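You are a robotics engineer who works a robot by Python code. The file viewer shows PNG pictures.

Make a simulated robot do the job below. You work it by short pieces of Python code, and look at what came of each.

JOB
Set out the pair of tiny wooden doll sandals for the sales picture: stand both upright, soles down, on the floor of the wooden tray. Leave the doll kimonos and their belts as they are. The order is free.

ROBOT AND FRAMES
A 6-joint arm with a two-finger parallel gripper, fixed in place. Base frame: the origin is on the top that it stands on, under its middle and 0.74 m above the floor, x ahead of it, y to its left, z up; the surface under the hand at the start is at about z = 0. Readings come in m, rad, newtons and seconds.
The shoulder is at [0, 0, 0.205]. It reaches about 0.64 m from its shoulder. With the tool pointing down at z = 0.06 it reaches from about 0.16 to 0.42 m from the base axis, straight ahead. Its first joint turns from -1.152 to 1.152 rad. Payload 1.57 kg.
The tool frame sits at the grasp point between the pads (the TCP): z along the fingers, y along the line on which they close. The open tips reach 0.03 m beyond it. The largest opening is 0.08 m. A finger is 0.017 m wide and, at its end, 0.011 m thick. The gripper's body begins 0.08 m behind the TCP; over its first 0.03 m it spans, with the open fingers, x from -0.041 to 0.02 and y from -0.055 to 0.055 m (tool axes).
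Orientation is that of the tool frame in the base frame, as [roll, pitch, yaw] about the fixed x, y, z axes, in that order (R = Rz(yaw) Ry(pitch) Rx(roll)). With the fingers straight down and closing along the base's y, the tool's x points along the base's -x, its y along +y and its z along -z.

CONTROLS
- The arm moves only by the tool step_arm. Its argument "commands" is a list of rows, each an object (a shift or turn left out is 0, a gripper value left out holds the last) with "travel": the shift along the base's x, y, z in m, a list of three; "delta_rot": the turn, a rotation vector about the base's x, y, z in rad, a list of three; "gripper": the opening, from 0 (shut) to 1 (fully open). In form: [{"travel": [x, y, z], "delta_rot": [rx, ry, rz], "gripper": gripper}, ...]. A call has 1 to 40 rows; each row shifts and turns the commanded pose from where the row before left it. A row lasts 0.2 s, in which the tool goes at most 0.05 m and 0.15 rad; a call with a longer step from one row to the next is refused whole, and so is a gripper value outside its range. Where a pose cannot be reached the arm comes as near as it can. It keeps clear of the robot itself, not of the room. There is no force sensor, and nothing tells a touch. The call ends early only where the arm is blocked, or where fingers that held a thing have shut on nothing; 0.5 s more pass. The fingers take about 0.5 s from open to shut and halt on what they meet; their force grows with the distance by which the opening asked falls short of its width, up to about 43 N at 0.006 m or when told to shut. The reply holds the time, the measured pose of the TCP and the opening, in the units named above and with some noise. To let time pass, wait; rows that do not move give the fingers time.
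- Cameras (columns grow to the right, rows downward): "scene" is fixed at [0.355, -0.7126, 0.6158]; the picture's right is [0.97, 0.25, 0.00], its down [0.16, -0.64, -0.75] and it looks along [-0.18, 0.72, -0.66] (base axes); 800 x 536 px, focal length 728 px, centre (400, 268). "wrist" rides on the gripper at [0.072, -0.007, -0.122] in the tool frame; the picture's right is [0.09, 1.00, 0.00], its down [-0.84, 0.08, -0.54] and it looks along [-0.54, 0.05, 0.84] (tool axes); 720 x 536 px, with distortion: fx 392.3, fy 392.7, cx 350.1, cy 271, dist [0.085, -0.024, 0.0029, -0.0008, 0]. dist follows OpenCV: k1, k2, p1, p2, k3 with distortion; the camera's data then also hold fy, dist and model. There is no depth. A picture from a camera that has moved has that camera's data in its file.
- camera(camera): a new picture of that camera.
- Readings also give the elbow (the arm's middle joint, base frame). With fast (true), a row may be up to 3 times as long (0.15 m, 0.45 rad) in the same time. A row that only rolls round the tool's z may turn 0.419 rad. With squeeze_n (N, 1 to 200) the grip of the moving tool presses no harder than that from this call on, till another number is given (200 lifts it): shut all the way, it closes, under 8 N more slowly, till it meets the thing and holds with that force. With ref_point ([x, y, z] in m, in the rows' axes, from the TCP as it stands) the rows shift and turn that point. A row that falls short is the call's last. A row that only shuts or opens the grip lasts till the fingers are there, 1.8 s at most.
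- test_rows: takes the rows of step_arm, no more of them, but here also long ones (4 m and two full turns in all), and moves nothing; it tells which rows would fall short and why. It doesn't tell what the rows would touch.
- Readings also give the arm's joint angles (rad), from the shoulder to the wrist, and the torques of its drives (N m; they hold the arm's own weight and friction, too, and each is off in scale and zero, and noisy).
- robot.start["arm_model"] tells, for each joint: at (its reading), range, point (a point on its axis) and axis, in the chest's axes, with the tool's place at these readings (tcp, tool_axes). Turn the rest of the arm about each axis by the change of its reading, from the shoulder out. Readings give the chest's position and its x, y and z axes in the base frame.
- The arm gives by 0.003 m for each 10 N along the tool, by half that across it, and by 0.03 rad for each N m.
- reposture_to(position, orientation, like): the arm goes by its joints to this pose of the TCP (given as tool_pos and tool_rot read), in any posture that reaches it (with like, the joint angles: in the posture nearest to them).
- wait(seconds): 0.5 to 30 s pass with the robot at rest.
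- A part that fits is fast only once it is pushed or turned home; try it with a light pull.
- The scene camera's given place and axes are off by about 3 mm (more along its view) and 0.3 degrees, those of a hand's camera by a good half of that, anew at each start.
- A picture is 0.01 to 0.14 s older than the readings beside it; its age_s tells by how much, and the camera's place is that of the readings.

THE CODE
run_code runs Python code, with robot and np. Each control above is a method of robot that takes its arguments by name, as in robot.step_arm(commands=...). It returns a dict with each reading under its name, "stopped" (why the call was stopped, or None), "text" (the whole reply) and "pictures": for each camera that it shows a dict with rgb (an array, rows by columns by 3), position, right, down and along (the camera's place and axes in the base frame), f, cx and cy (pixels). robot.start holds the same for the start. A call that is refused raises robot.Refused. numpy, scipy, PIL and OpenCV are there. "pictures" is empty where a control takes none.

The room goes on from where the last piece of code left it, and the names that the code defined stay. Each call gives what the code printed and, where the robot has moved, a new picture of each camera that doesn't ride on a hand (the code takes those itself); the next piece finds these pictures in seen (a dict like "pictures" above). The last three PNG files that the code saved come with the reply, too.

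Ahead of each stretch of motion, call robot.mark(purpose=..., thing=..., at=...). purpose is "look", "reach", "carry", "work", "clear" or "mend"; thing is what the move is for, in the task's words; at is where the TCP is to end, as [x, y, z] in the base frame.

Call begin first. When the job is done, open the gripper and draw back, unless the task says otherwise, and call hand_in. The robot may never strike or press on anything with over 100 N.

Request:
begin()

```text
The code runs in /workdir/runs/start0.
time_s: 0.0
tool_pos: [0.1447, -0.1781, 0.2543]
tool_rot: [3.142, -0.001, -3.142]
width: 0.08
joint angles: [0.707, 0.049, 0.0, 1.45, -0.002, 1.644, -0.707]
joint torques: [0.08, -2.96, 0.12, -2.43, -0.41, 0.03, 0.02]
elbow: [0.0268, -0.0211, 0.429]
chest position: [0.0005, 0.0005, 0.2063]
chest axes: [[1.0, 0.0, 0.0], [0.0, 1.0, 0.0], [0.0, 0.0, 1.0]]
at 0 s; pictures: scene
```

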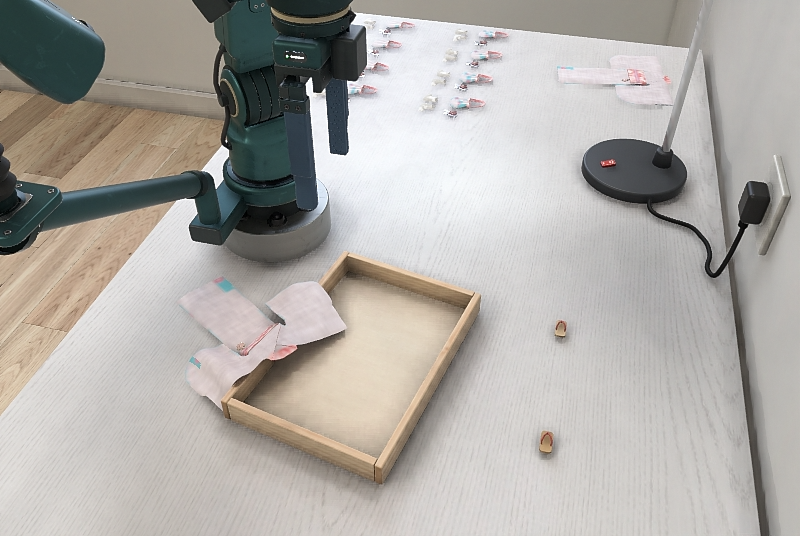

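```python
from PIL import Image
import cv2
print({k:v for k,v in robot.start.items() if k!='pictures'})
s=robot.camera(camera='scene'); w=robot.camera(camera='wrist')
S=s['pictures']['scene']; W=w['pictures']['wrist']
for p in (S,W): print({k:v for k,v in p.items() if k!='rgb'})
Image.fromarray(W['rgb']).save('w0.png')
def crop(p,u,v,r,k):
    im=Image.fromarray(p['rgb']).crop((u-r,v-r,u+r,v+r)).resize((2*r*k,2*r*k),Image.BICUBIC)
    return im
a=crop(S,560,329,24,12); b=crop(S,546,442,24,12)
im=Image.new('RGB',(a.width*2,a.height)); im.paste(a,(0,0)); im.paste(b,(a.width,0)); im.save('s_c.png')
Image.fromarray(S['rgb']).crop((160,220,520,520)).resize((1080,900),Image.BICUBIC).save('tray.png')
```

```text
{'stopped': None, 'text': 'time_s: 0.0\ntool_pos: [0.1447, -0.1781, 0.2543]\ntool_rot: [3.142, -0.001, -3.142]\nwidth: 0.08\njoint angles: [0.707, 0.049, 0.0, 1.45, -0.002, 1.644, -0.707]\njoint torques: [0.08, -2.96, 0.12, -2.43, -0.41, 0.03, 0.02]\nelbow: [0.0268, -0.0211, 0.429]\nchest position: [0.0005, 0.0005, 0.2063]\nchest axes: [[1.0, 0.0, 0.0], [0.0, 1.0, 0.0], [0.0, 0.0, 1.0]]', 'time_s': 0.0, 'tool_pos': [0.1447, -0.1781, 0.2543], 'tool_rot': [3.142, -0.001, -3.142], 'width': 0.08, 'joint angles': [0.707, 0.049, 0.0, 1.45, -0.002, 1.644, -0.707], 'joint torques': [0.08, -2.96, 0.12, -2.43, -0.41, 0.03, 0.02], 'elbow': [0.0268, -0.0211, 0.429], 'chest position': [0.0005, 0.0005, 0.2063], 'chest axes': [[1.0, 0.0, 0.0], [0.0, 1.0, 0.0], [0.0, 0.0, 1.0]], 'arm_model': {'at': [0.70686, 0.04852, 0.0, 1.44985, -0.00122, 1.64358, -0.70738], 'range': [[-1.11701, 1.11701], [-1.46608, 2.05949], [0.0, 0.0], [0.03491, 2.56563], [-2.86234, 2.86234], [-2.00713, 2.00713], [-3.00197, 3.00197]], 'point': [[0.0, 0.0, -0.105], [0.0, 0.0, 0.0], [0.0025, -0.0021, 0.068], [0.0262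, -0.0224, 0.2254], [0.0718, -0.0613, 0.2533], [0.1452, -0.1772, 0.2628], [0.1451, -0.1772, 0.2038]], 'axis': [[0.0, 0.0, -1.0], [0.6495, 0.7604, 0.0], [0.0, 0.0, 0.0], [0.6495, 0.7604, 0.0], [0.7584, -0.6478, 0.0724], [0.6496, 0.7603, -0.0012], [-0.001, -0.0007, -1.0]], 'slides': [False, False, False, False, False, False, False], 'tcp': [0.145, -0.1773, 0.0488], 'tool_axes': [[-1.0, -0.0003, 0.001], [-0.0003, 1.0, -0.0007], [-0.001, -0.0007, -1.0]]}}
{'position': array([ 0.355 , -0.7126,  0.6158]), 'right': array([0.9693, 0.246 , 0.    ]), 'down': array([ 0.1633, -0.6433, -0.748 ]), 'along': array([-0.184 ,  0.725 , -0.6637]), 'f': 727.9, 'cx': 400.0, 'cy': 268.0, 'age_s': 0.042}
{'position': array([ 0.074 , -0.1826,  0.3756]), 'right': array([-9.200e-02,  9.957e-01, -3.000e-04]), 'down': array([0.8382, 0.0776, 0.5398]), 'along': array([ 0.5376,  0.0494, -0.8417]), 'f': 392.3, 'cx': 350.1, 'cy': 271.0, 'fy': 392.7, 'dist': array([ 0.085 , -0.024 ,  0.0029, -0.0008,  0.    ]), 'model': 'radial', 'age_s': 0.03}
at 0 s; pictures: w0.png, s_c.png, tray.png
```

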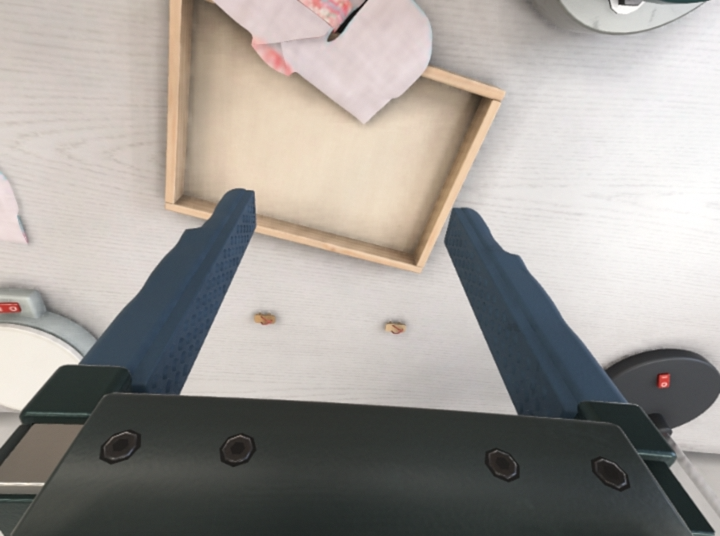

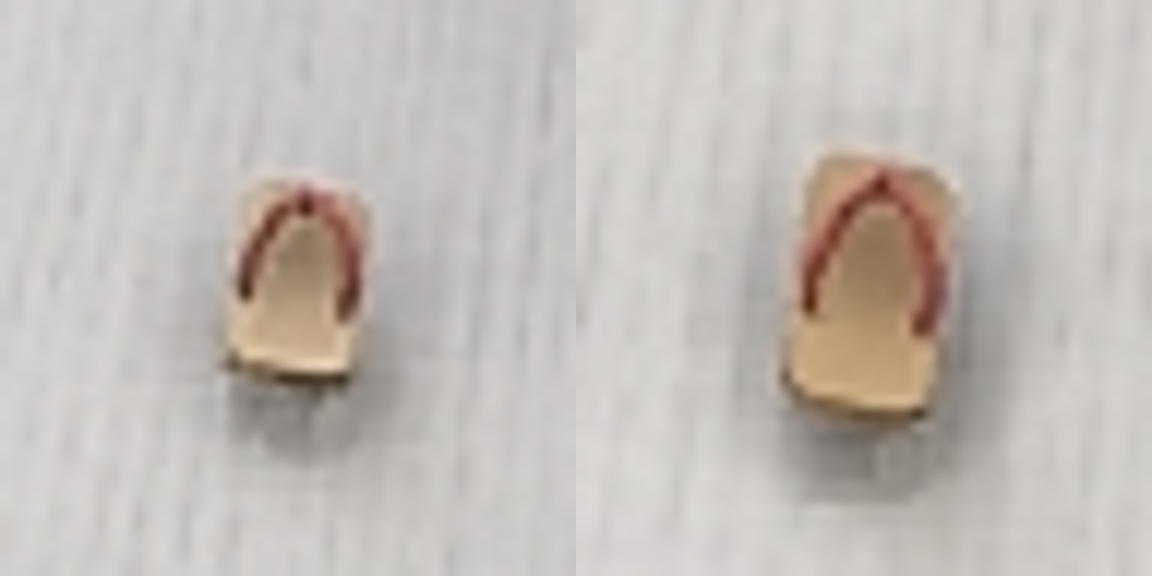

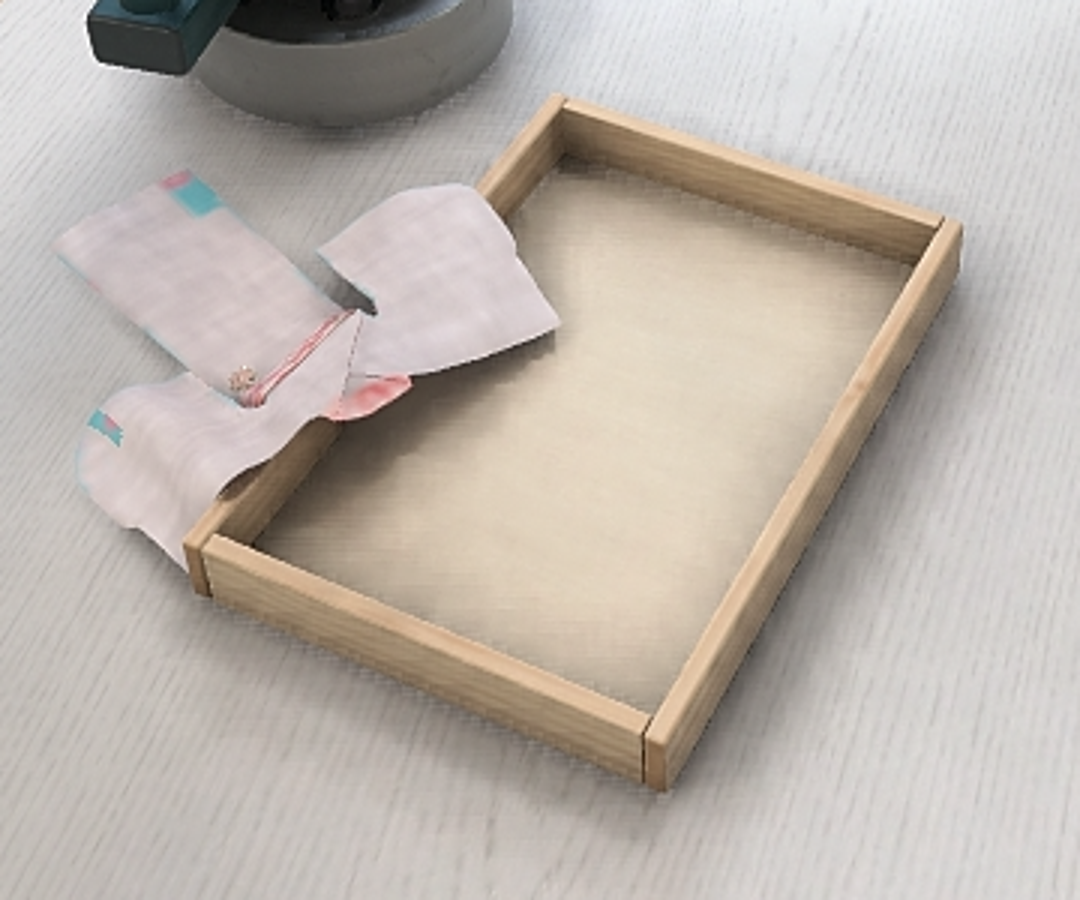

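```python
def ray(p,u,v):
    if 'dist' in p:
        K=np.array([[p['f'],0,p['cx']],[0,p['fy'],p['cy']],[0,0,1]])
        x,y=cv2.undistortPoints(np.array([[[u,v]]],float),K,np.array(p['dist']))[0,0]
    else: x,y=(u-p['cx'])/p['f'],(v-p['cy'])/p['f']
    d=np.array(p['along'])+x*np.array(p['right'])+y*np.array(p['down'])
    return np.array(p['position']),d/np.linalg.norm(d)
def hit(p,u,v,z=0):
    o,d=ray(p,u,v); return o+d*(z-o[2])/d[2]
def proj(p,X):
    d=np.array(X)-p['position']; c=np.array([d@p['right'],d@p['down'],d@p['along']])
    if 'dist' in p:
        K=np.array([[p['f'],0,p['cx']],[0,p['fy'],p['cy']],[0,0,1]])
        return cv2.projectPoints(c[None],np.zeros(3),np.zeros(3),K,np.array(p['dist']))[0].ravel()
    return np.array([p['cx']+p['f']*c[0]/c[2],p['cy']+p['f']*c[1]/c[2]])
def tri(*obs):
    A=np.zeros((3,3));b=np.zeros(3);R=[]
    for p,u,v in obs:
        o,d=ray(p,u,v);M=np.eye(3)-np.outer(d,d);A+=M;b+=M@o;R.append((M,o))
    X=np.linalg.solve(A,b); return X,[round(float(np.linalg.norm(M@(X-o))),4) for M,o in R]
np.set_printoptions(precision=4,suppress=True)
print('A',tri((S,560.5,328),(W,395,327)),hit(S,560.5,328,0.007),hit(W,395,327,.007))
print('B',tri((S,546,441.5),(W,264,318)),hit(S,546,441.5,.007),hit(W,264,318,.007))
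print('tray corner far right',tri((S,480,294.5),(W,421,271)))
print('tray corner near right',tri((S,382,467),(W,166,209)))
print('tray corner far left',tri((S,345.5,251),(W,505,92)))
for uv in [(221,401),(382,467),(480,294.5),(345.5,251)]: print(hit(S,*uv,.03))
for name,(u0,v0),pts in (('A',(536,305),[(248,178),(372,192),(350,372),(226,355)]),('B',(522,418),[(812-576,150),(960-576,172),(928-576,412),(782-576,388)])):
    P=np.array([hit(S,u0+x/12-.5,v0+y/12-.5,.007) for x,y in pts]); print(name,P,P.mean(0))
a=crop(W,395,327,24,12); b=crop(W,264,318,24,12)
im=Image.new('RGB',(a.width*2,a.height)); im.paste(a,(0,0)); im.paste(b,(a.width,0)); im.save('w_c.png')
```

```text
A (array([ 0.3914, -0.0969,  0.0004]), [0.0004, 0.0004]) [ 0.3912 -0.1031  0.007 ] [ 0.3853 -0.0988  0.007 ]
B (array([ 0.391 , -0.259 ,  0.0007]), [0.0001, 0.0001]) [ 0.3907 -0.2636  0.007 ] [ 0.3856 -0.2578  0.007 ]
tray corner far right (array([ 0.2933, -0.0861,  0.0215]), [0.0002, 0.0002])
tray corner near right (array([ 0.2441, -0.3425,  0.0246]), [0.0004, 0.0004])
tray corner far left (array([ 0.1161, -0.0526,  0.0241]), [0.0007, 0.0007])
[ 0.0677 -0.3123  0.03  ]
[ 0.2448 -0.3462  0.03  ]
[ 0.2944 -0.0948  0.03  ]
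[ 0.119  -0.0585  0.03  ]
A [[ 0.3851 -0.0902  0.007 ]
 [ 0.397  -0.0892  0.007 ]
 [ 0.3969 -0.1138  0.007 ]
 [ 0.3852 -0.1145  0.007 ]] [ 0.3911 -0.1019  0.007 ]
B [[ 0.3846 -0.2509  0.007 ]
 [ 0.3968 -0.2501  0.007 ]
 [ 0.3965 -0.2745  0.007 ]
 [ 0.3847 -0.2751  0.007 ]] [ 0.3906 -0.2627  0.007 ]
at 0 s; pictures: w_c.png
```

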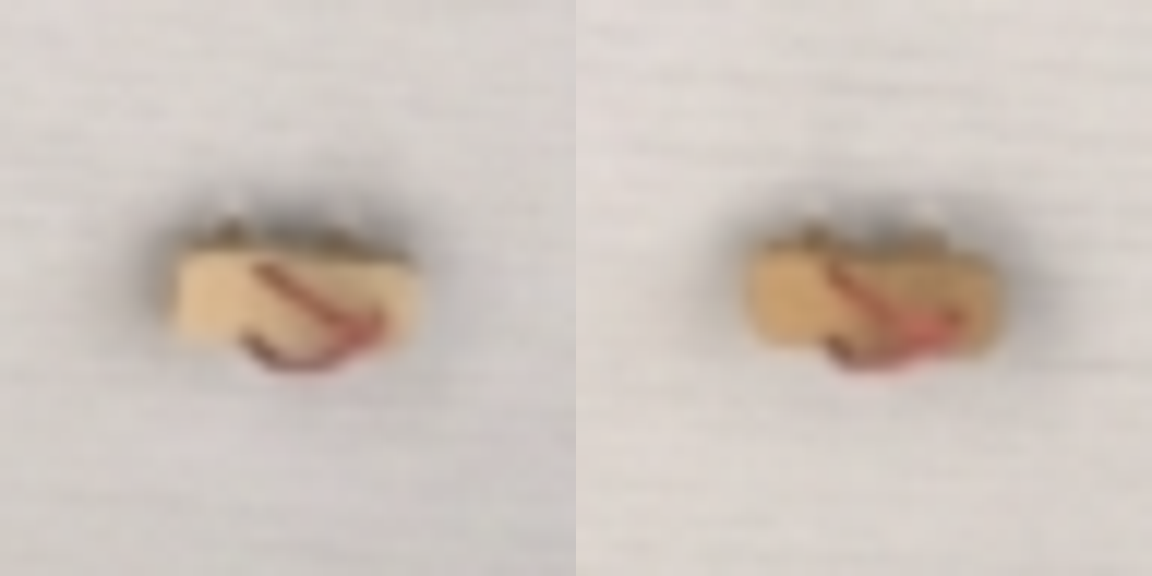

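```python
from scipy.spatial.transform import Rotation as Rot
Image.fromarray(S['rgb']).crop((330,10,690,130)).resize((1440,480),Image.BICUBIC).save('back.png')
Image.fromarray(S['rgb']).crop((250,0,390,230)).resize((700,1150),Image.BICUBIC).save('fing.png')
Image.fromarray(W['rgb']).crop((160,160,560,300)).resize((1600,560),Image.BICUBIC).save('fingw.png')
p0=np.array(robot.start['tool_pos'])
for name,P in (('A',[0.391,-0.1,0.003]),('B',[0.391,-0.261,0.003]),('T',[0.2,-0.2,0.008])):
  for tilt in (0,10,15,20,25,30):
    t=np.radians(tilt); z=np.array([np.sin(t),0,-np.cos(t)])
    tcp=np.array(P)-0.03*z
    r=robot.test_rows(commands=[{'travel':list(tcp-p0),'delta_rot':[0,-t,0]}])
    print(name,tilt,r['text'][:400].replace('\n',' | '))
print(hit(W,20,350,0.03),hit(W,80,360,0.03),hit(W,10,200,0.0))
```

```text
A 0 every row is in reach
A 10 every row is in reach
A 15 every row is in reach
A 20 every row is in reach
A 25 every row is in reach
A 30 every row is in reach
B 0 would fall short: row 1 (row 1: the arm is stretched; short by 0.072 m and 0.0 rad; no clear posture reaches the last pose from here; it does with the tool turned by [0.0, -0.524, 0.0] rad about the base axes)
B 10 would fall short: row 1 (row 1: the arm is stretched; short by 0.022 m and 0.017 rad; no clear posture reaches the last pose from here; it does with the tool turned by [0.0, -0.262, 0.0] rad about the base axes)
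B 15 every row is in reach
B 20 every row is in reach
B 25 every row is in reach
B 30 every row is in reach
T 0 every row is in reach
T 10 every row is in reach
T 15 every row is in reach
T 20 every row is in reach
T 25 every row is in reach
T 30 every row is in reach
[ 0.4344 -0.5259  0.03  ] [ 0.4464 -0.4659  0.03  ] [ 0.2617 -0.4984  0.    ]
at 0 s; pictures: scene, back.png, fing.png, fingw.png
```

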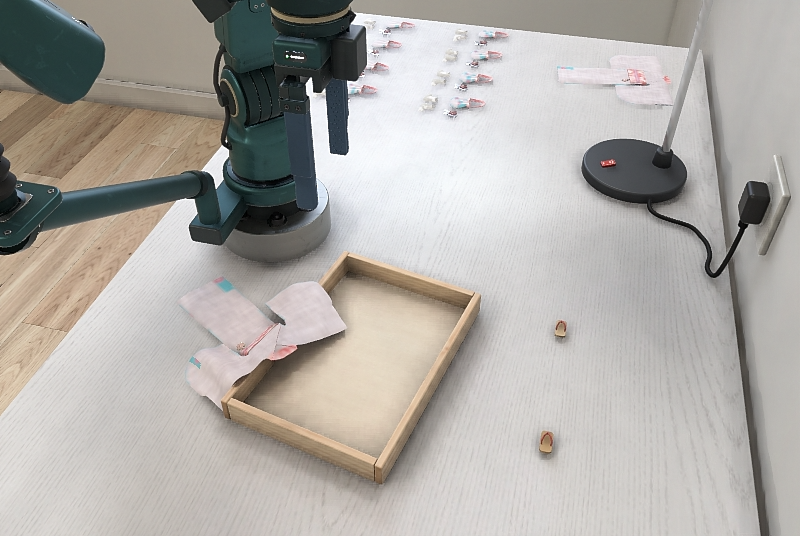

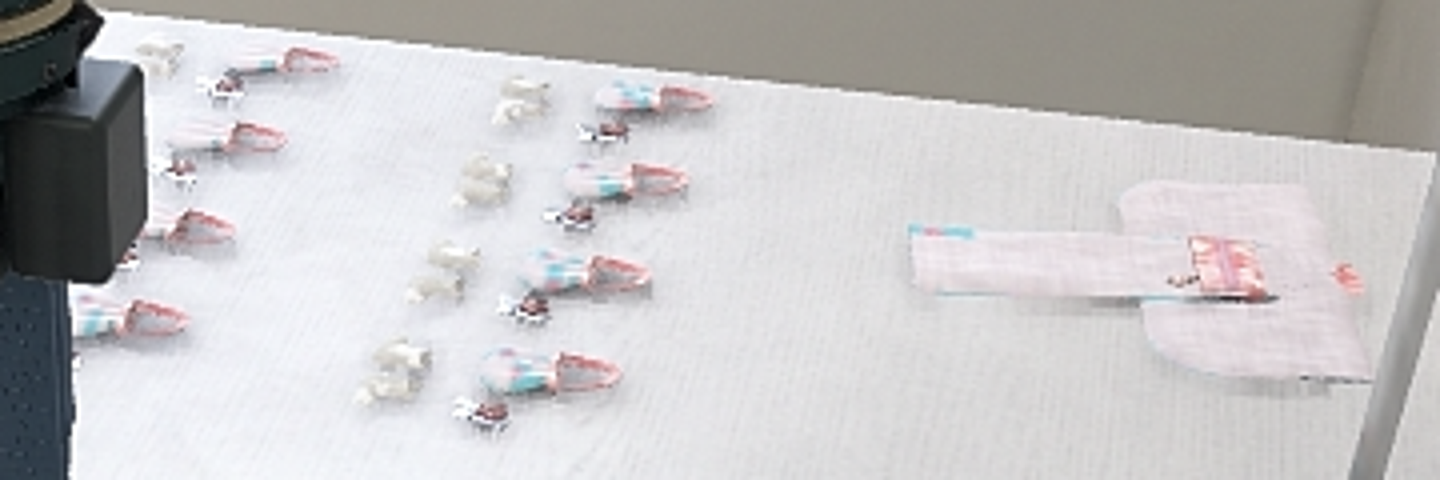

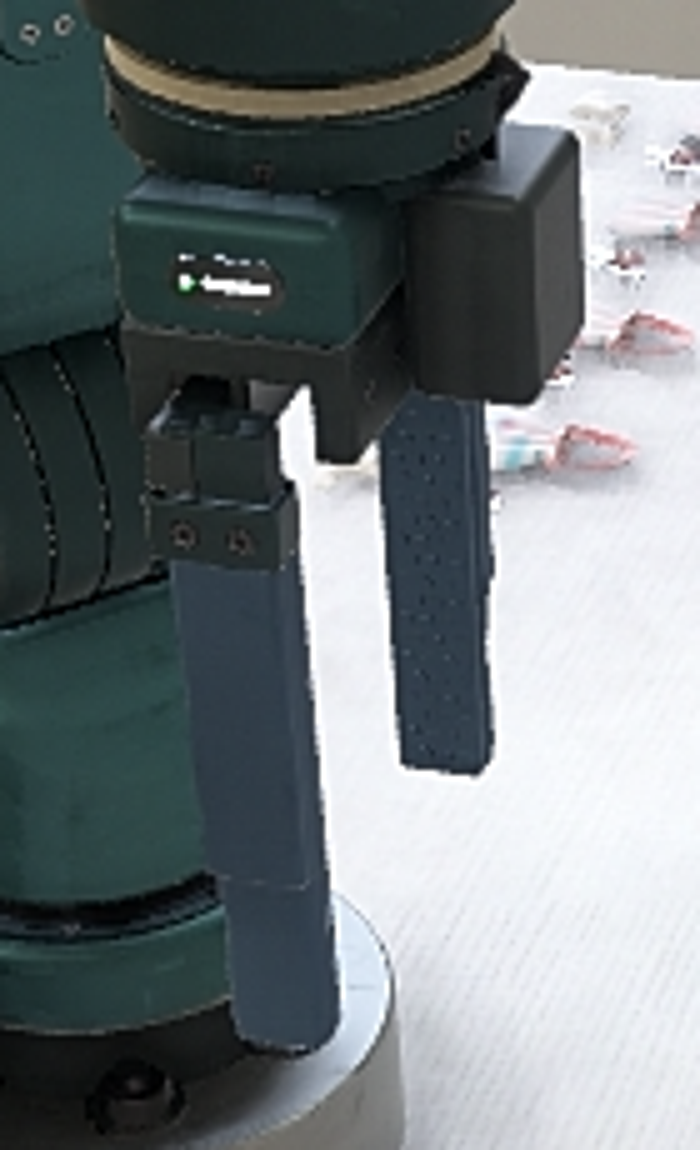

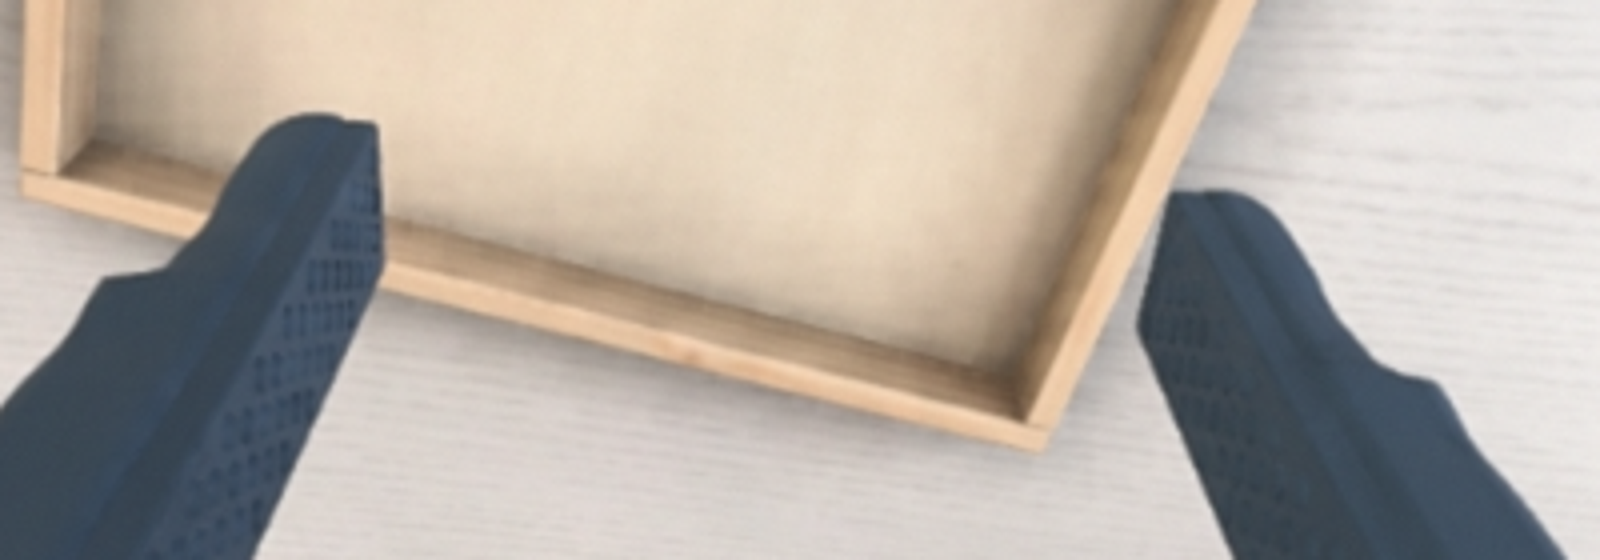

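```python
from scipy.spatial.transform import Slerp
R0=np.diag([-1.,1,-1])
def ori(tilt,yaw=0): return Rot.from_euler('z',yaw,degrees=True).as_matrix()@Rot.from_euler('y',-tilt,degrees=True).as_matrix()@R0
def avg(cam='wrist',n=8):
    rs=[robot.camera(camera=cam) for _ in range(n)]
    ps=[r['pictures'][cam] for r in rs]; p=dict(ps[0])
    for k in ('position','right','down','along'): p[k]=np.mean([q[k] for q in ps],0)
    p['rgb']=np.mean([q['rgb'] for q in ps],0).round().astype(np.uint8)
    if 'tool_pos' in rs[0]:
        p['tp']=np.mean([r['tool_pos'] for r in rs],0); p['tsd']=np.std([r['tool_pos'] for r in rs],0)
        p['tR']=Rot.from_euler('xyz',[r['tool_rot'] for r in rs]).mean().as_matrix()
    return p
W0=avg(n=12); S0=avg('scene',8)
print(w['text']); print(W0.get('tp'),W0.get('tsd'),W0.get('tR'),W0['position'])
cmd={'p':W0['tp'].copy() if 'tp' in W0 else np.array([0.145,-0.1775,0.254]),'R':R0.copy(),'g':1.0}
def plan(ctrl,R1,g1,n,rot_span=(0,1),g_span=(0,1)):
    # Bezier path through control points with eased timing
    from math import comb
    C=np.array([cmd['p']]+[np.array(c,float) for c in ctrl]); m=len(C)-1
    u=np.linspace(0,1,400); Bz=sum(comb(m,i)*((1-u)**(m-i)*u**i)[:,None]*C[i] for i in range(m+1))
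    L=np.r_[0,np.cumsum(np.linalg.norm(np.diff(Bz,axis=0),axis=1))]; L/=L[-1]
    sl=Slerp([0,1],Rot.from_matrix([cmd['R'],R1])); rows=[];p=cmd['p'];R=cmd['R'];P=[]
    for k in range(1,n+1):
        s=.5-.5*np.cos(np.pi*k/n)
        q=np.array([np.interp(s,L,Bz[:,j]) for j in range(3)])
        Q=sl(np.clip((s-rot_span[0])/(rot_span[1]-rot_span[0]),0,1)).as_matrix()
        g=cmd['g']+(g1-cmd['g'])*np.clip((s-g_span[0])/(g_span[1]-g_span[0]),0,1)
        rows.append({'travel':(q-p).tolist(),'delta_rot':Rot.from_matrix(Q@R.T).as_rotvec().tolist(),'gripper':float(g)}); p,R=q,Q;P.append(q)
    return rows,np.array(P)
def run(rows,**kw):
    t=robot.test_rows(commands=rows)['text']
    if 'every row is in reach' not in t: raise RuntimeError(t)
    r=robot.step_arm(commands=rows,**kw)
    for x in rows:
        cmd['p']=cmd['p']+np.array(x.get('travel',[0,0,0])); cmd['R']=Rot.from_rotvec(x.get('delta_rot',[0,0,0])).as_matrix()@cmd['R']; cmd['g']=x.get('gripper',cmd['g'])
    print(r['text'],'\nstopped',r['stopped'],'cmd',cmd['p']); return r
RA=ori(5)
tipA=np.array([0.390,-0.099,0.002]); preA=tipA-(0.03+0.03)*RA[:,2]
rows,P=plan([preA+[-0.02,0,0.05],preA],RA,0.52,12,rot_span=(0,.8),g_span=(0,.8))
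robot.mark(purpose='reach',thing='first wooden doll sandal',at=(tipA-0.03*RA[:,2]).tolist())
r=run(rows)
W1=avg(n=10); print(W1.get('tp'),W1.get('tR'))
Image.fromarray(W1['rgb']).save('w1.png')
```

```text
taken
None None None [ 0.074  -0.1826  0.3756]
time_s: 2.9
tool_pos: [0.3854, -0.0984, 0.0614]
tool_rot: [-3.141, 0.084, 3.141]
width: 0.0411
joint angles: [0.155, 0.888, 0.0, 1.087, 0.014, 1.082, -0.161]
joint torques: [-0.08, -5.81, 0.2, -2.82, -0.36, 0.0, 0.03]
elbow: [0.1892, -0.0304, 0.3311]
joints allow a turn about the tool's z of: [3.142, -2.793]
chest position: [0.0005, 0.0005, 0.2063]
chest axes: [[1.0, 0.0, 0.0], [0.0, 1.0, 0.0], [0.0, 0.0, 1.0]] 
stopped None cmd [ 0.3848 -0.099   0.0618]
None None
at 3 s; pictures: scene, w1.png
```

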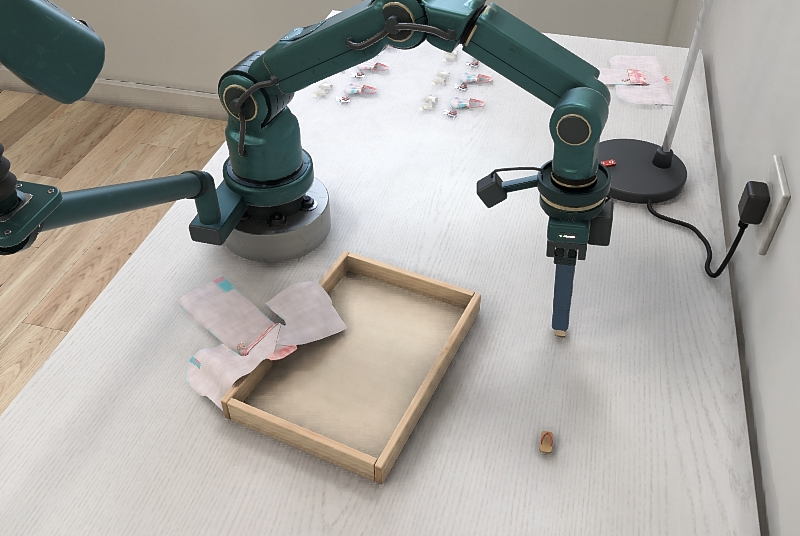

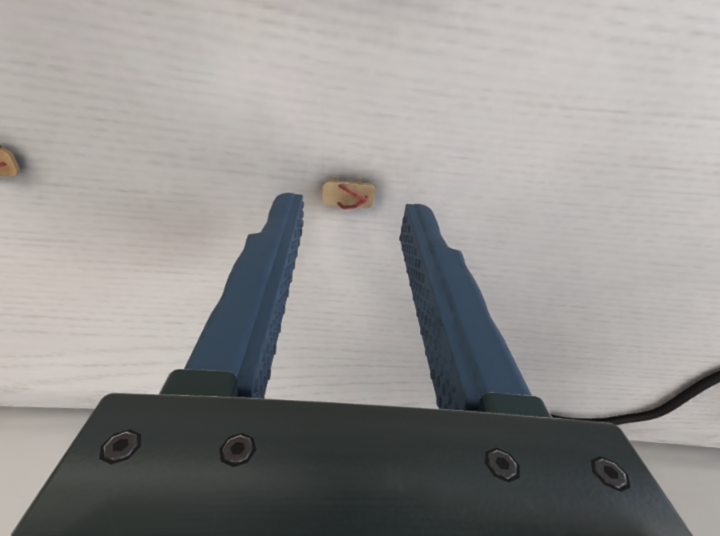

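```python
def zoom(p,box,k,name):
    Image.fromarray(p['rgb']).crop(box).resize(((box[2]-box[0])*k,(box[3]-box[1])*k),Image.BICUBIC).save(name)
zoom(W1,(270,160,440,260),8,'z1.png')
S1=avg('scene',8); zoom(S1,(530,295,590,350),14,'z2.png')
a=crop(W0,395,327,24,12); b=crop(W0,264,318,24,12); c=crop(S0,560,329,24,12); d=crop(S0,546,442,24,12)
im=Image.new('RGB',(a.width*2,a.height*2)); im.paste(a,(0,0)); im.paste(b,(a.width,0)); im.paste(c,(0,a.height)); im.paste(d,(a.width,a.height)); im.save('w_c.png')
print({k:v for k,v in W1.items() if k!='rgb'})
```

```text
{'position': array([ 0.3023, -0.1042,  0.1759]), 'right': array([-0.0924,  0.9956, -0.0101]), 'down': array([0.7886, 0.0794, 0.6097]), 'along': array([ 0.6078,  0.0484, -0.7926]), 'f': 392.3, 'cx': 350.1, 'cy': 271.0, 'fy': 392.7, 'dist': array([ 0.085 , -0.024 ,  0.0029, -0.0008,  0.    ]), 'model': 'radial', 'age_s': 0.037}
at 3 s; pictures: z1.png, z2.png, w_c.png
```

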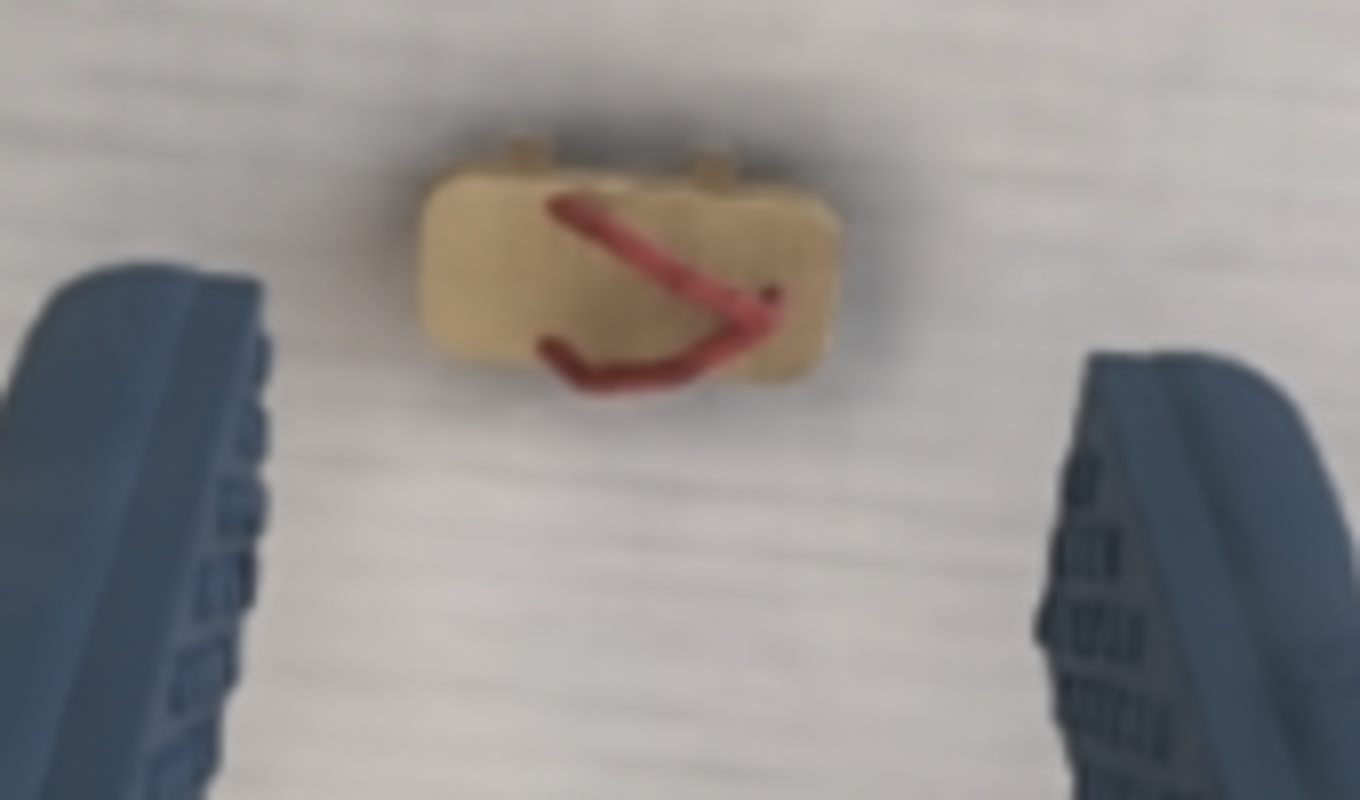

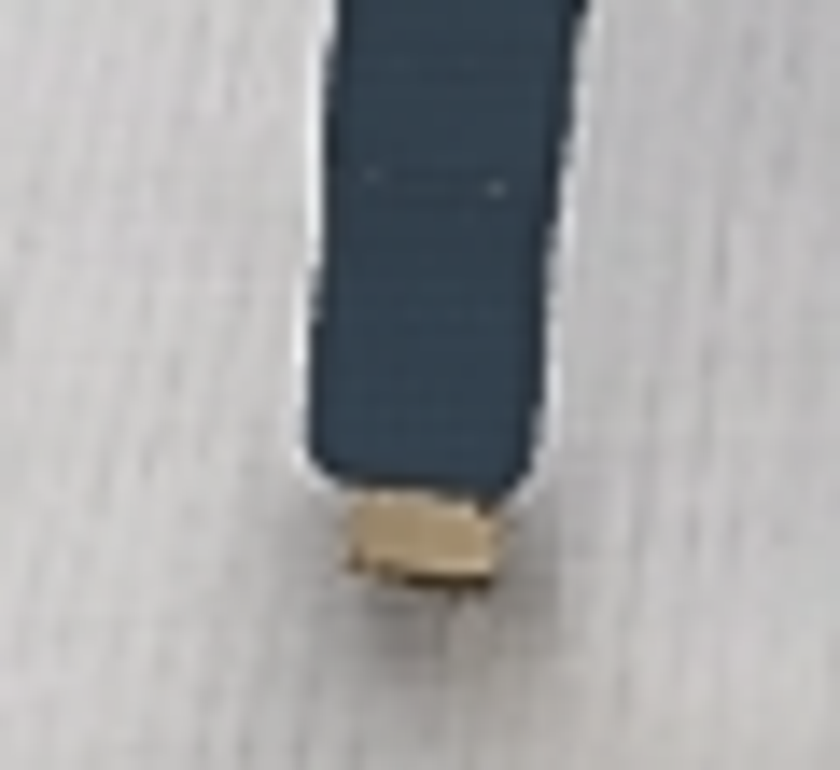

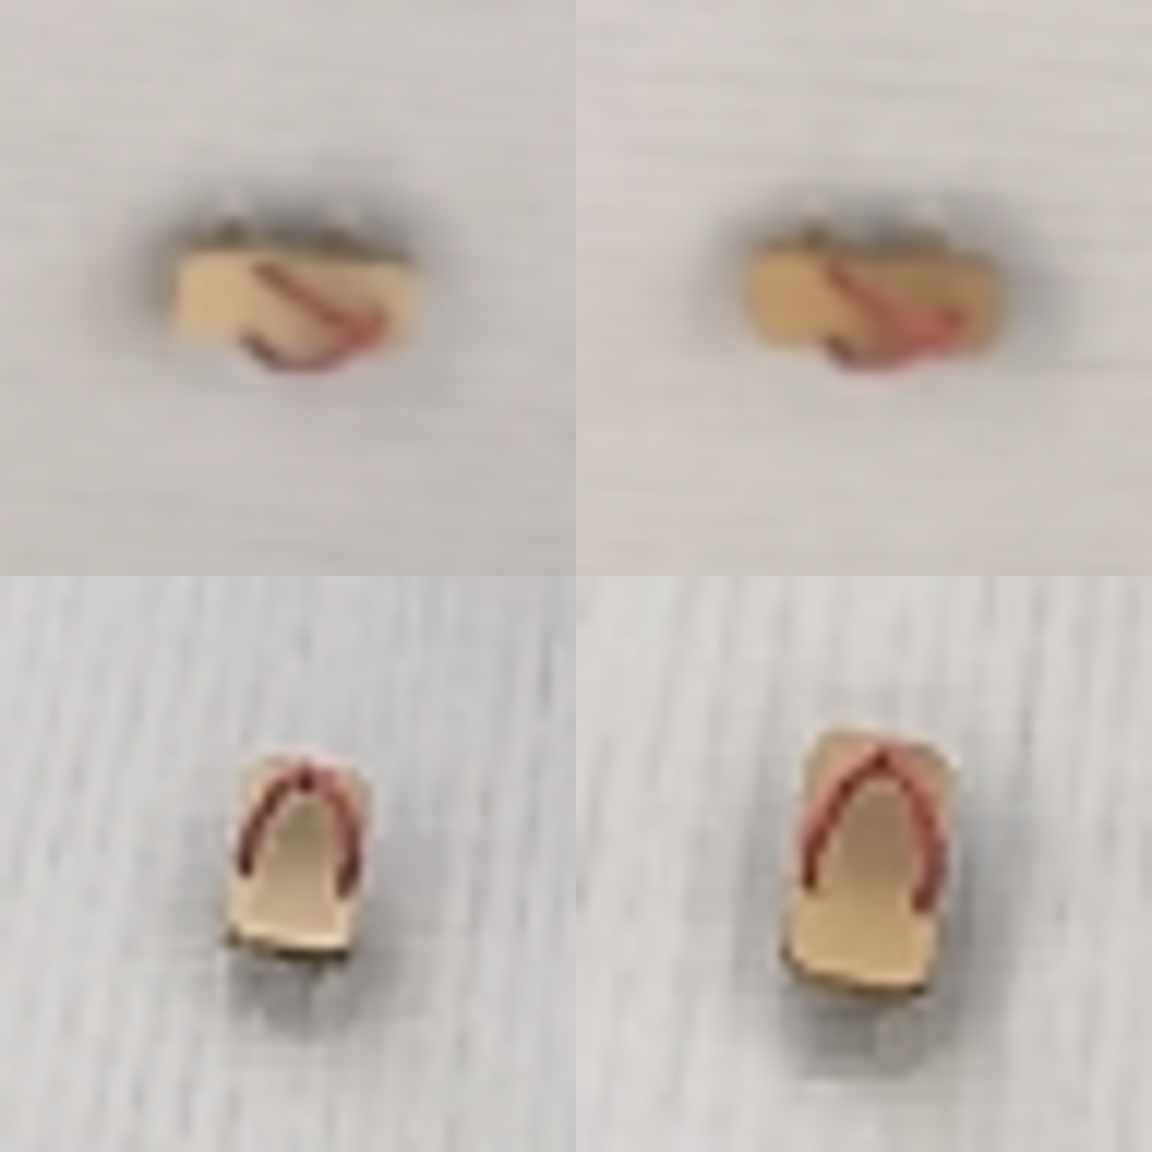

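```python
def zz(x,y,b=(270,160),k=8): return (b[0]+x/k-.5,b[1]+y/k-.5)
for z in (0,.003,.006): print(z,hit(W1,*zz(630,279),z),hit(W1,*zz(422,262),z),hit(W1,*zz(838,292),z),hit(W1,*zz(636,188),z),hit(W1,*zz(624,370),z))
print('teeth',hit(W1,*zz(528,138),0),hit(W1,*zz(712,152),0))
w0c=(371+297/12-.5,303+303/12-.5); s0c=(536+299/12-.5,305+274/12-.5)
print(tri((W1,*zz(630,279)),(W0,*w0c)),tri((W1,*zz(630,279)),(S0,*s0c)),tri((W0,*w0c),(S0,*s0c)))
def intool(p,r,u,v,y):
    R=Rot.from_euler('xyz',r['tool_rot']).as_matrix(); o,d=ray(p,u,v); o=R.T@(o-r['tool_pos']); d=R.T@d
    return o+d*(y-o[1])/d[1], o+d*(0.03-o[2])/d[2]
print('tips now',intool(W1,r,*zz(262,282),-.0208),intool(W1,r,*zz(1090,354),.0208),intool(W1,r,*zz(1045,640),.0208))
for uv,y in (((254,190.5),-.04),((255.5,226.5),-.04),((451.5,207.5),.04),((444,241.5),.04)): print(intool(W0,robot.start,*uv,y))
R=Rot.from_euler('xyz',r['tool_rot']).as_matrix()
for q in ([.0085,-.0315,.03],[-.0085,-.0315,.03],[0,-.0315,.026],[0,-.027,.03],[0,-.0205,.03]): print(q,(proj(S1,r['tool_pos']+R@q)+.5-[530,295])*14)
Rs=Rot.from_euler('xyz',robot.start['tool_rot']).as_matrix()
for q in ([.0085,.04,.03],[-.0085,.04,.03]): print(q,(proj(S1,robot.start['tool_pos']+Rs@q)+.5-[250,0])*5)
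```

```text
0 [ 0.39   -0.0987  0.    ] [ 0.3902 -0.1115  0.    ] [ 0.3897 -0.0859  0.    ] [ 0.3841 -0.0989  0.    ] [ 0.3963 -0.0986  0.    ]
0.003 [ 0.3885 -0.0988  0.003 ] [ 0.3887 -0.1114  0.003 ] [ 0.3882 -0.0862  0.003 ] [ 0.3827 -0.099   0.003 ] [ 0.3947 -0.0987  0.003 ]
0.006 [ 0.387  -0.0989  0.006 ] [ 0.3872 -0.1113  0.006 ] [ 0.3867 -0.0866  0.006 ] [ 0.3813 -0.0991  0.006 ] [ 0.3931 -0.0988  0.006 ]
teeth [ 0.3815 -0.1056  0.    ] [ 0.3813 -0.0946  0.    ]
(array([ 0.3859, -0.0987,  0.0079]), [0.0003, 0.0003]) (array([ 0.3902, -0.0983,  0.0023]), [0.0013, 0.0013]) (array([ 0.3913, -0.0969,  0.0016]), [0.0002, 0.0002])
tips now (array([ 0.0069, -0.0208,  0.0404]), array([ 0.0111, -0.0198,  0.03  ])) (array([0.0152, 0.0208, 0.0203]), array([0.0112, 0.0226, 0.03  ])) (array([0.0007, 0.0208, 0.0182]), array([-0.0054,  0.0231,  0.03  ]))
(array([ 0.0043, -0.04  ,  0.0409]), array([ 0.0088, -0.0376,  0.03  ]))
(array([-0.0128, -0.04  ,  0.0406]), array([-0.0073, -0.0377,  0.03  ]))
(array([0.0131, 0.04  , 0.0199]), array([0.0089, 0.0432, 0.03  ]))
(array([-0.001 ,  0.04  ,  0.0184]), array([-0.007 ,  0.0437,  0.03  ]))
[0.0085, -0.0315, 0.03] [298.1246 472.334 ]
[-0.0085, -0.0315, 0.03] [517.4116 498.2859]
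[0, -0.0315, 0.026] [410.515  449.4143]
[0, -0.027, 0.03] [412.5219 445.3114]
[0, -0.0205, 0.03] [419.7179 388.1502]
[0.0085, 0.04, 0.03] [393.0694 771.3694]
[-0.0085, 0.04, 0.03] [475.5426 783.1189]
at 3 s; pictures: none, as the robot has not moved
```

```python
gA=cmd['p']+[0.002,-0.0016,-0.0297]
robot.mark(purpose='reach',thing='first wooden doll sandal',at=gA.tolist())
rows,P=plan([gA+[0,0,0.012],gA],RA,0.52,5)
rows+=[{'gripper':0.52},{'gripper':0.0}]
r=run(rows,squeeze_n=8)
W2=avg(n=6); S2=avg('scene',6)
zoom(W2,(270,160,440,260),8,'z1.png'); zoom(S2,(530,295,590,360),12,'z2.png'); print(W2['position'])
```

```text
time_s: 5.7
tool_pos: [0.3861, -0.0995, 0.0329]
tool_rot: [3.141, 0.085, -3.14]
width: 0.0247
joint angles: [0.161, 0.953, 0.0, 1.112, 0.016, 0.993, -0.168]
joint torques: [0.06, -6.36, 0.12, -2.42, -0.37, -0.04, 0.0]
elbow: [0.1973, -0.0326, 0.3175]
joints allow a turn about the tool's z of: [3.142, -2.793]
chest position: [0.0005, 0.0005, 0.2063]
chest axes: [[1.0, 0.0, 0.0], [0.0, 1.0, 0.0], [0.0, 0.0, 1.0]] 
stopped None cmd [ 0.3868 -0.1006  0.0321]
[ 0.3047 -0.1063  0.1479]
at 6 s; pictures: scene, z1.png, z2.png
```

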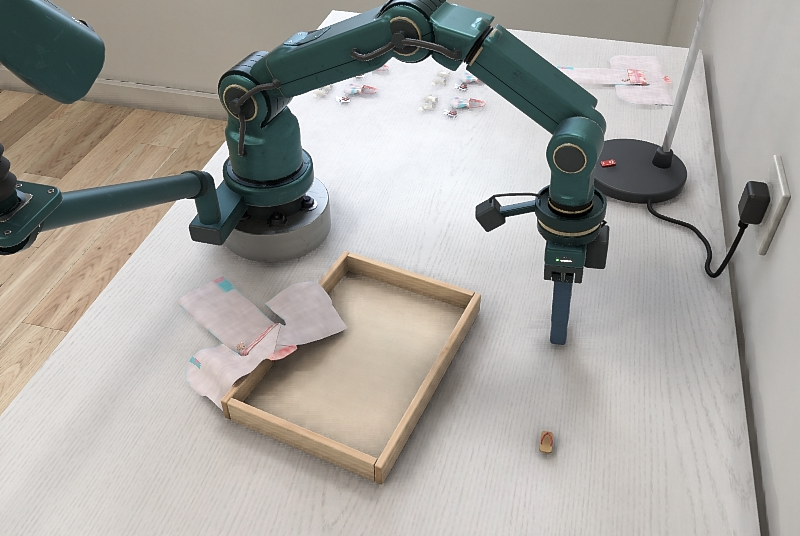

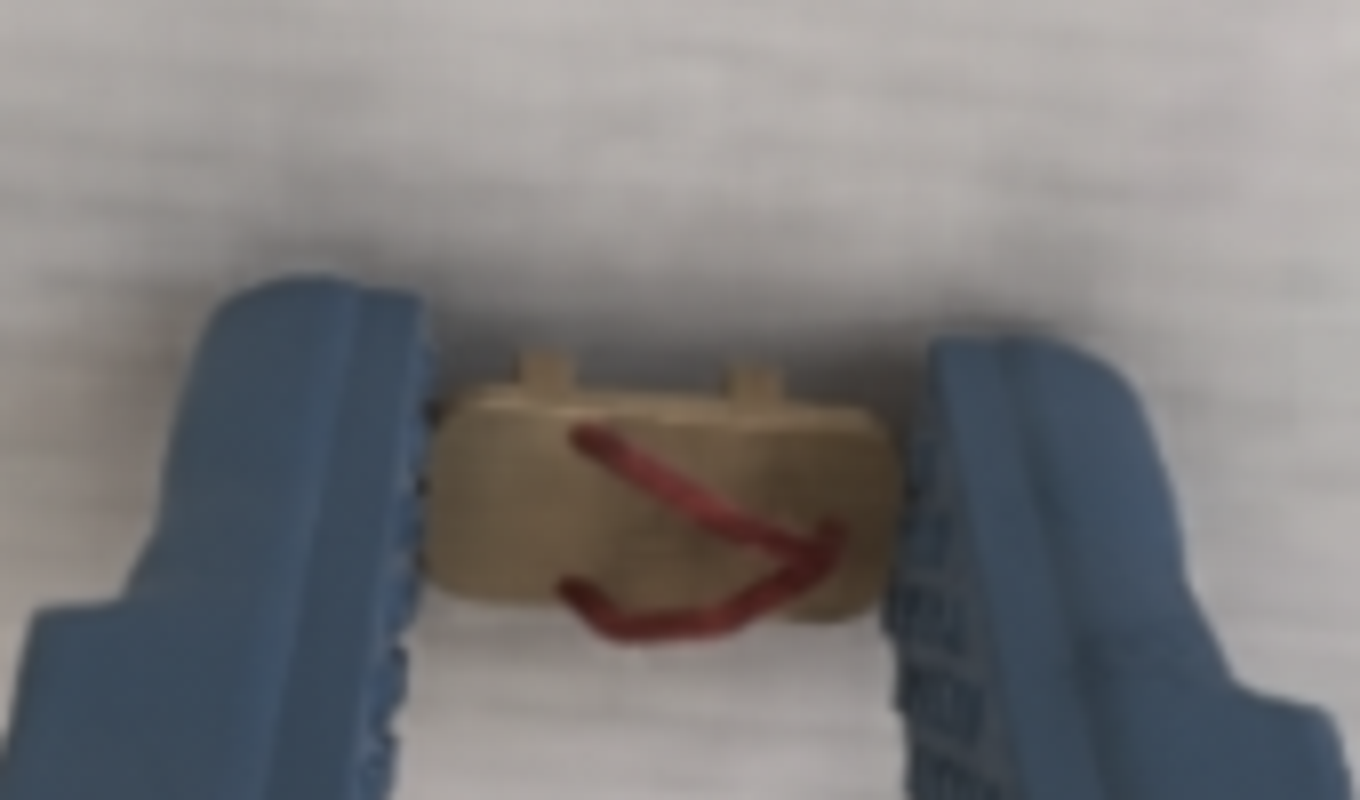

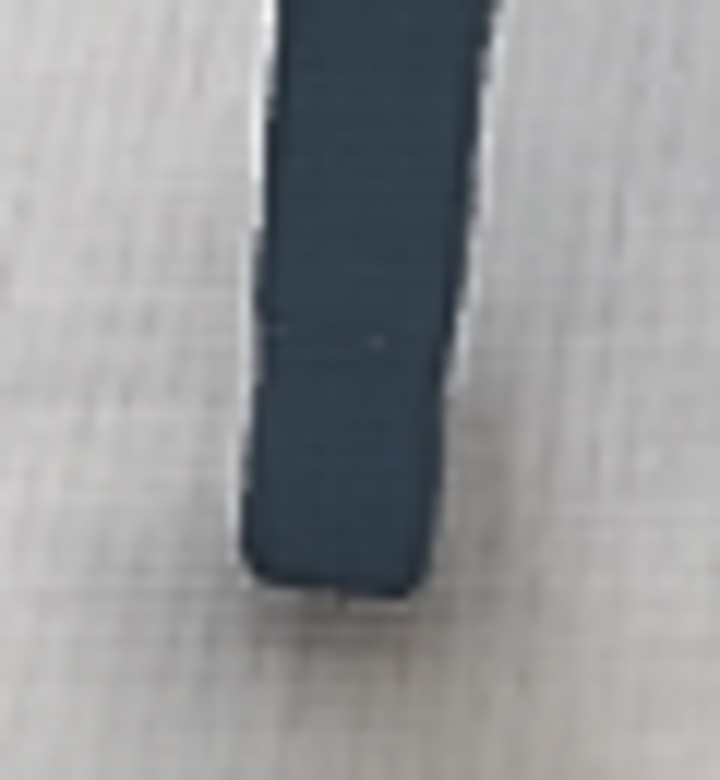

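```python
def sheet(items,name,r=20,k=14):
    ims=[crop(p,u,v,r,k) for p,u,v in items]; n=len(ims); c=2; w_=2*r*k
    im=Image.new('RGB',(w_*c,w_*((n+c-1)//c)))
    for i,a in enumerate(ims): im.paste(a,((i%c)*w_,(i//c)*w_))
    im.save(name)
sheet([(S0,348,264),(S0,472,304),(S0,230,408),(S0,380,470)],'t1.png')
sheet([(W0,178,202),(W0,416,260),(W0,490,100),(W0,364,115)],'t2.png')
print('kimono tip',tri((S0,346,328),(W0,364,124)))
```

```text
kimono tip (array([ 0.1522, -0.1634,  0.0071]), [0.0008, 0.0008])
at 6 s; pictures: t1.png, t2.png
```

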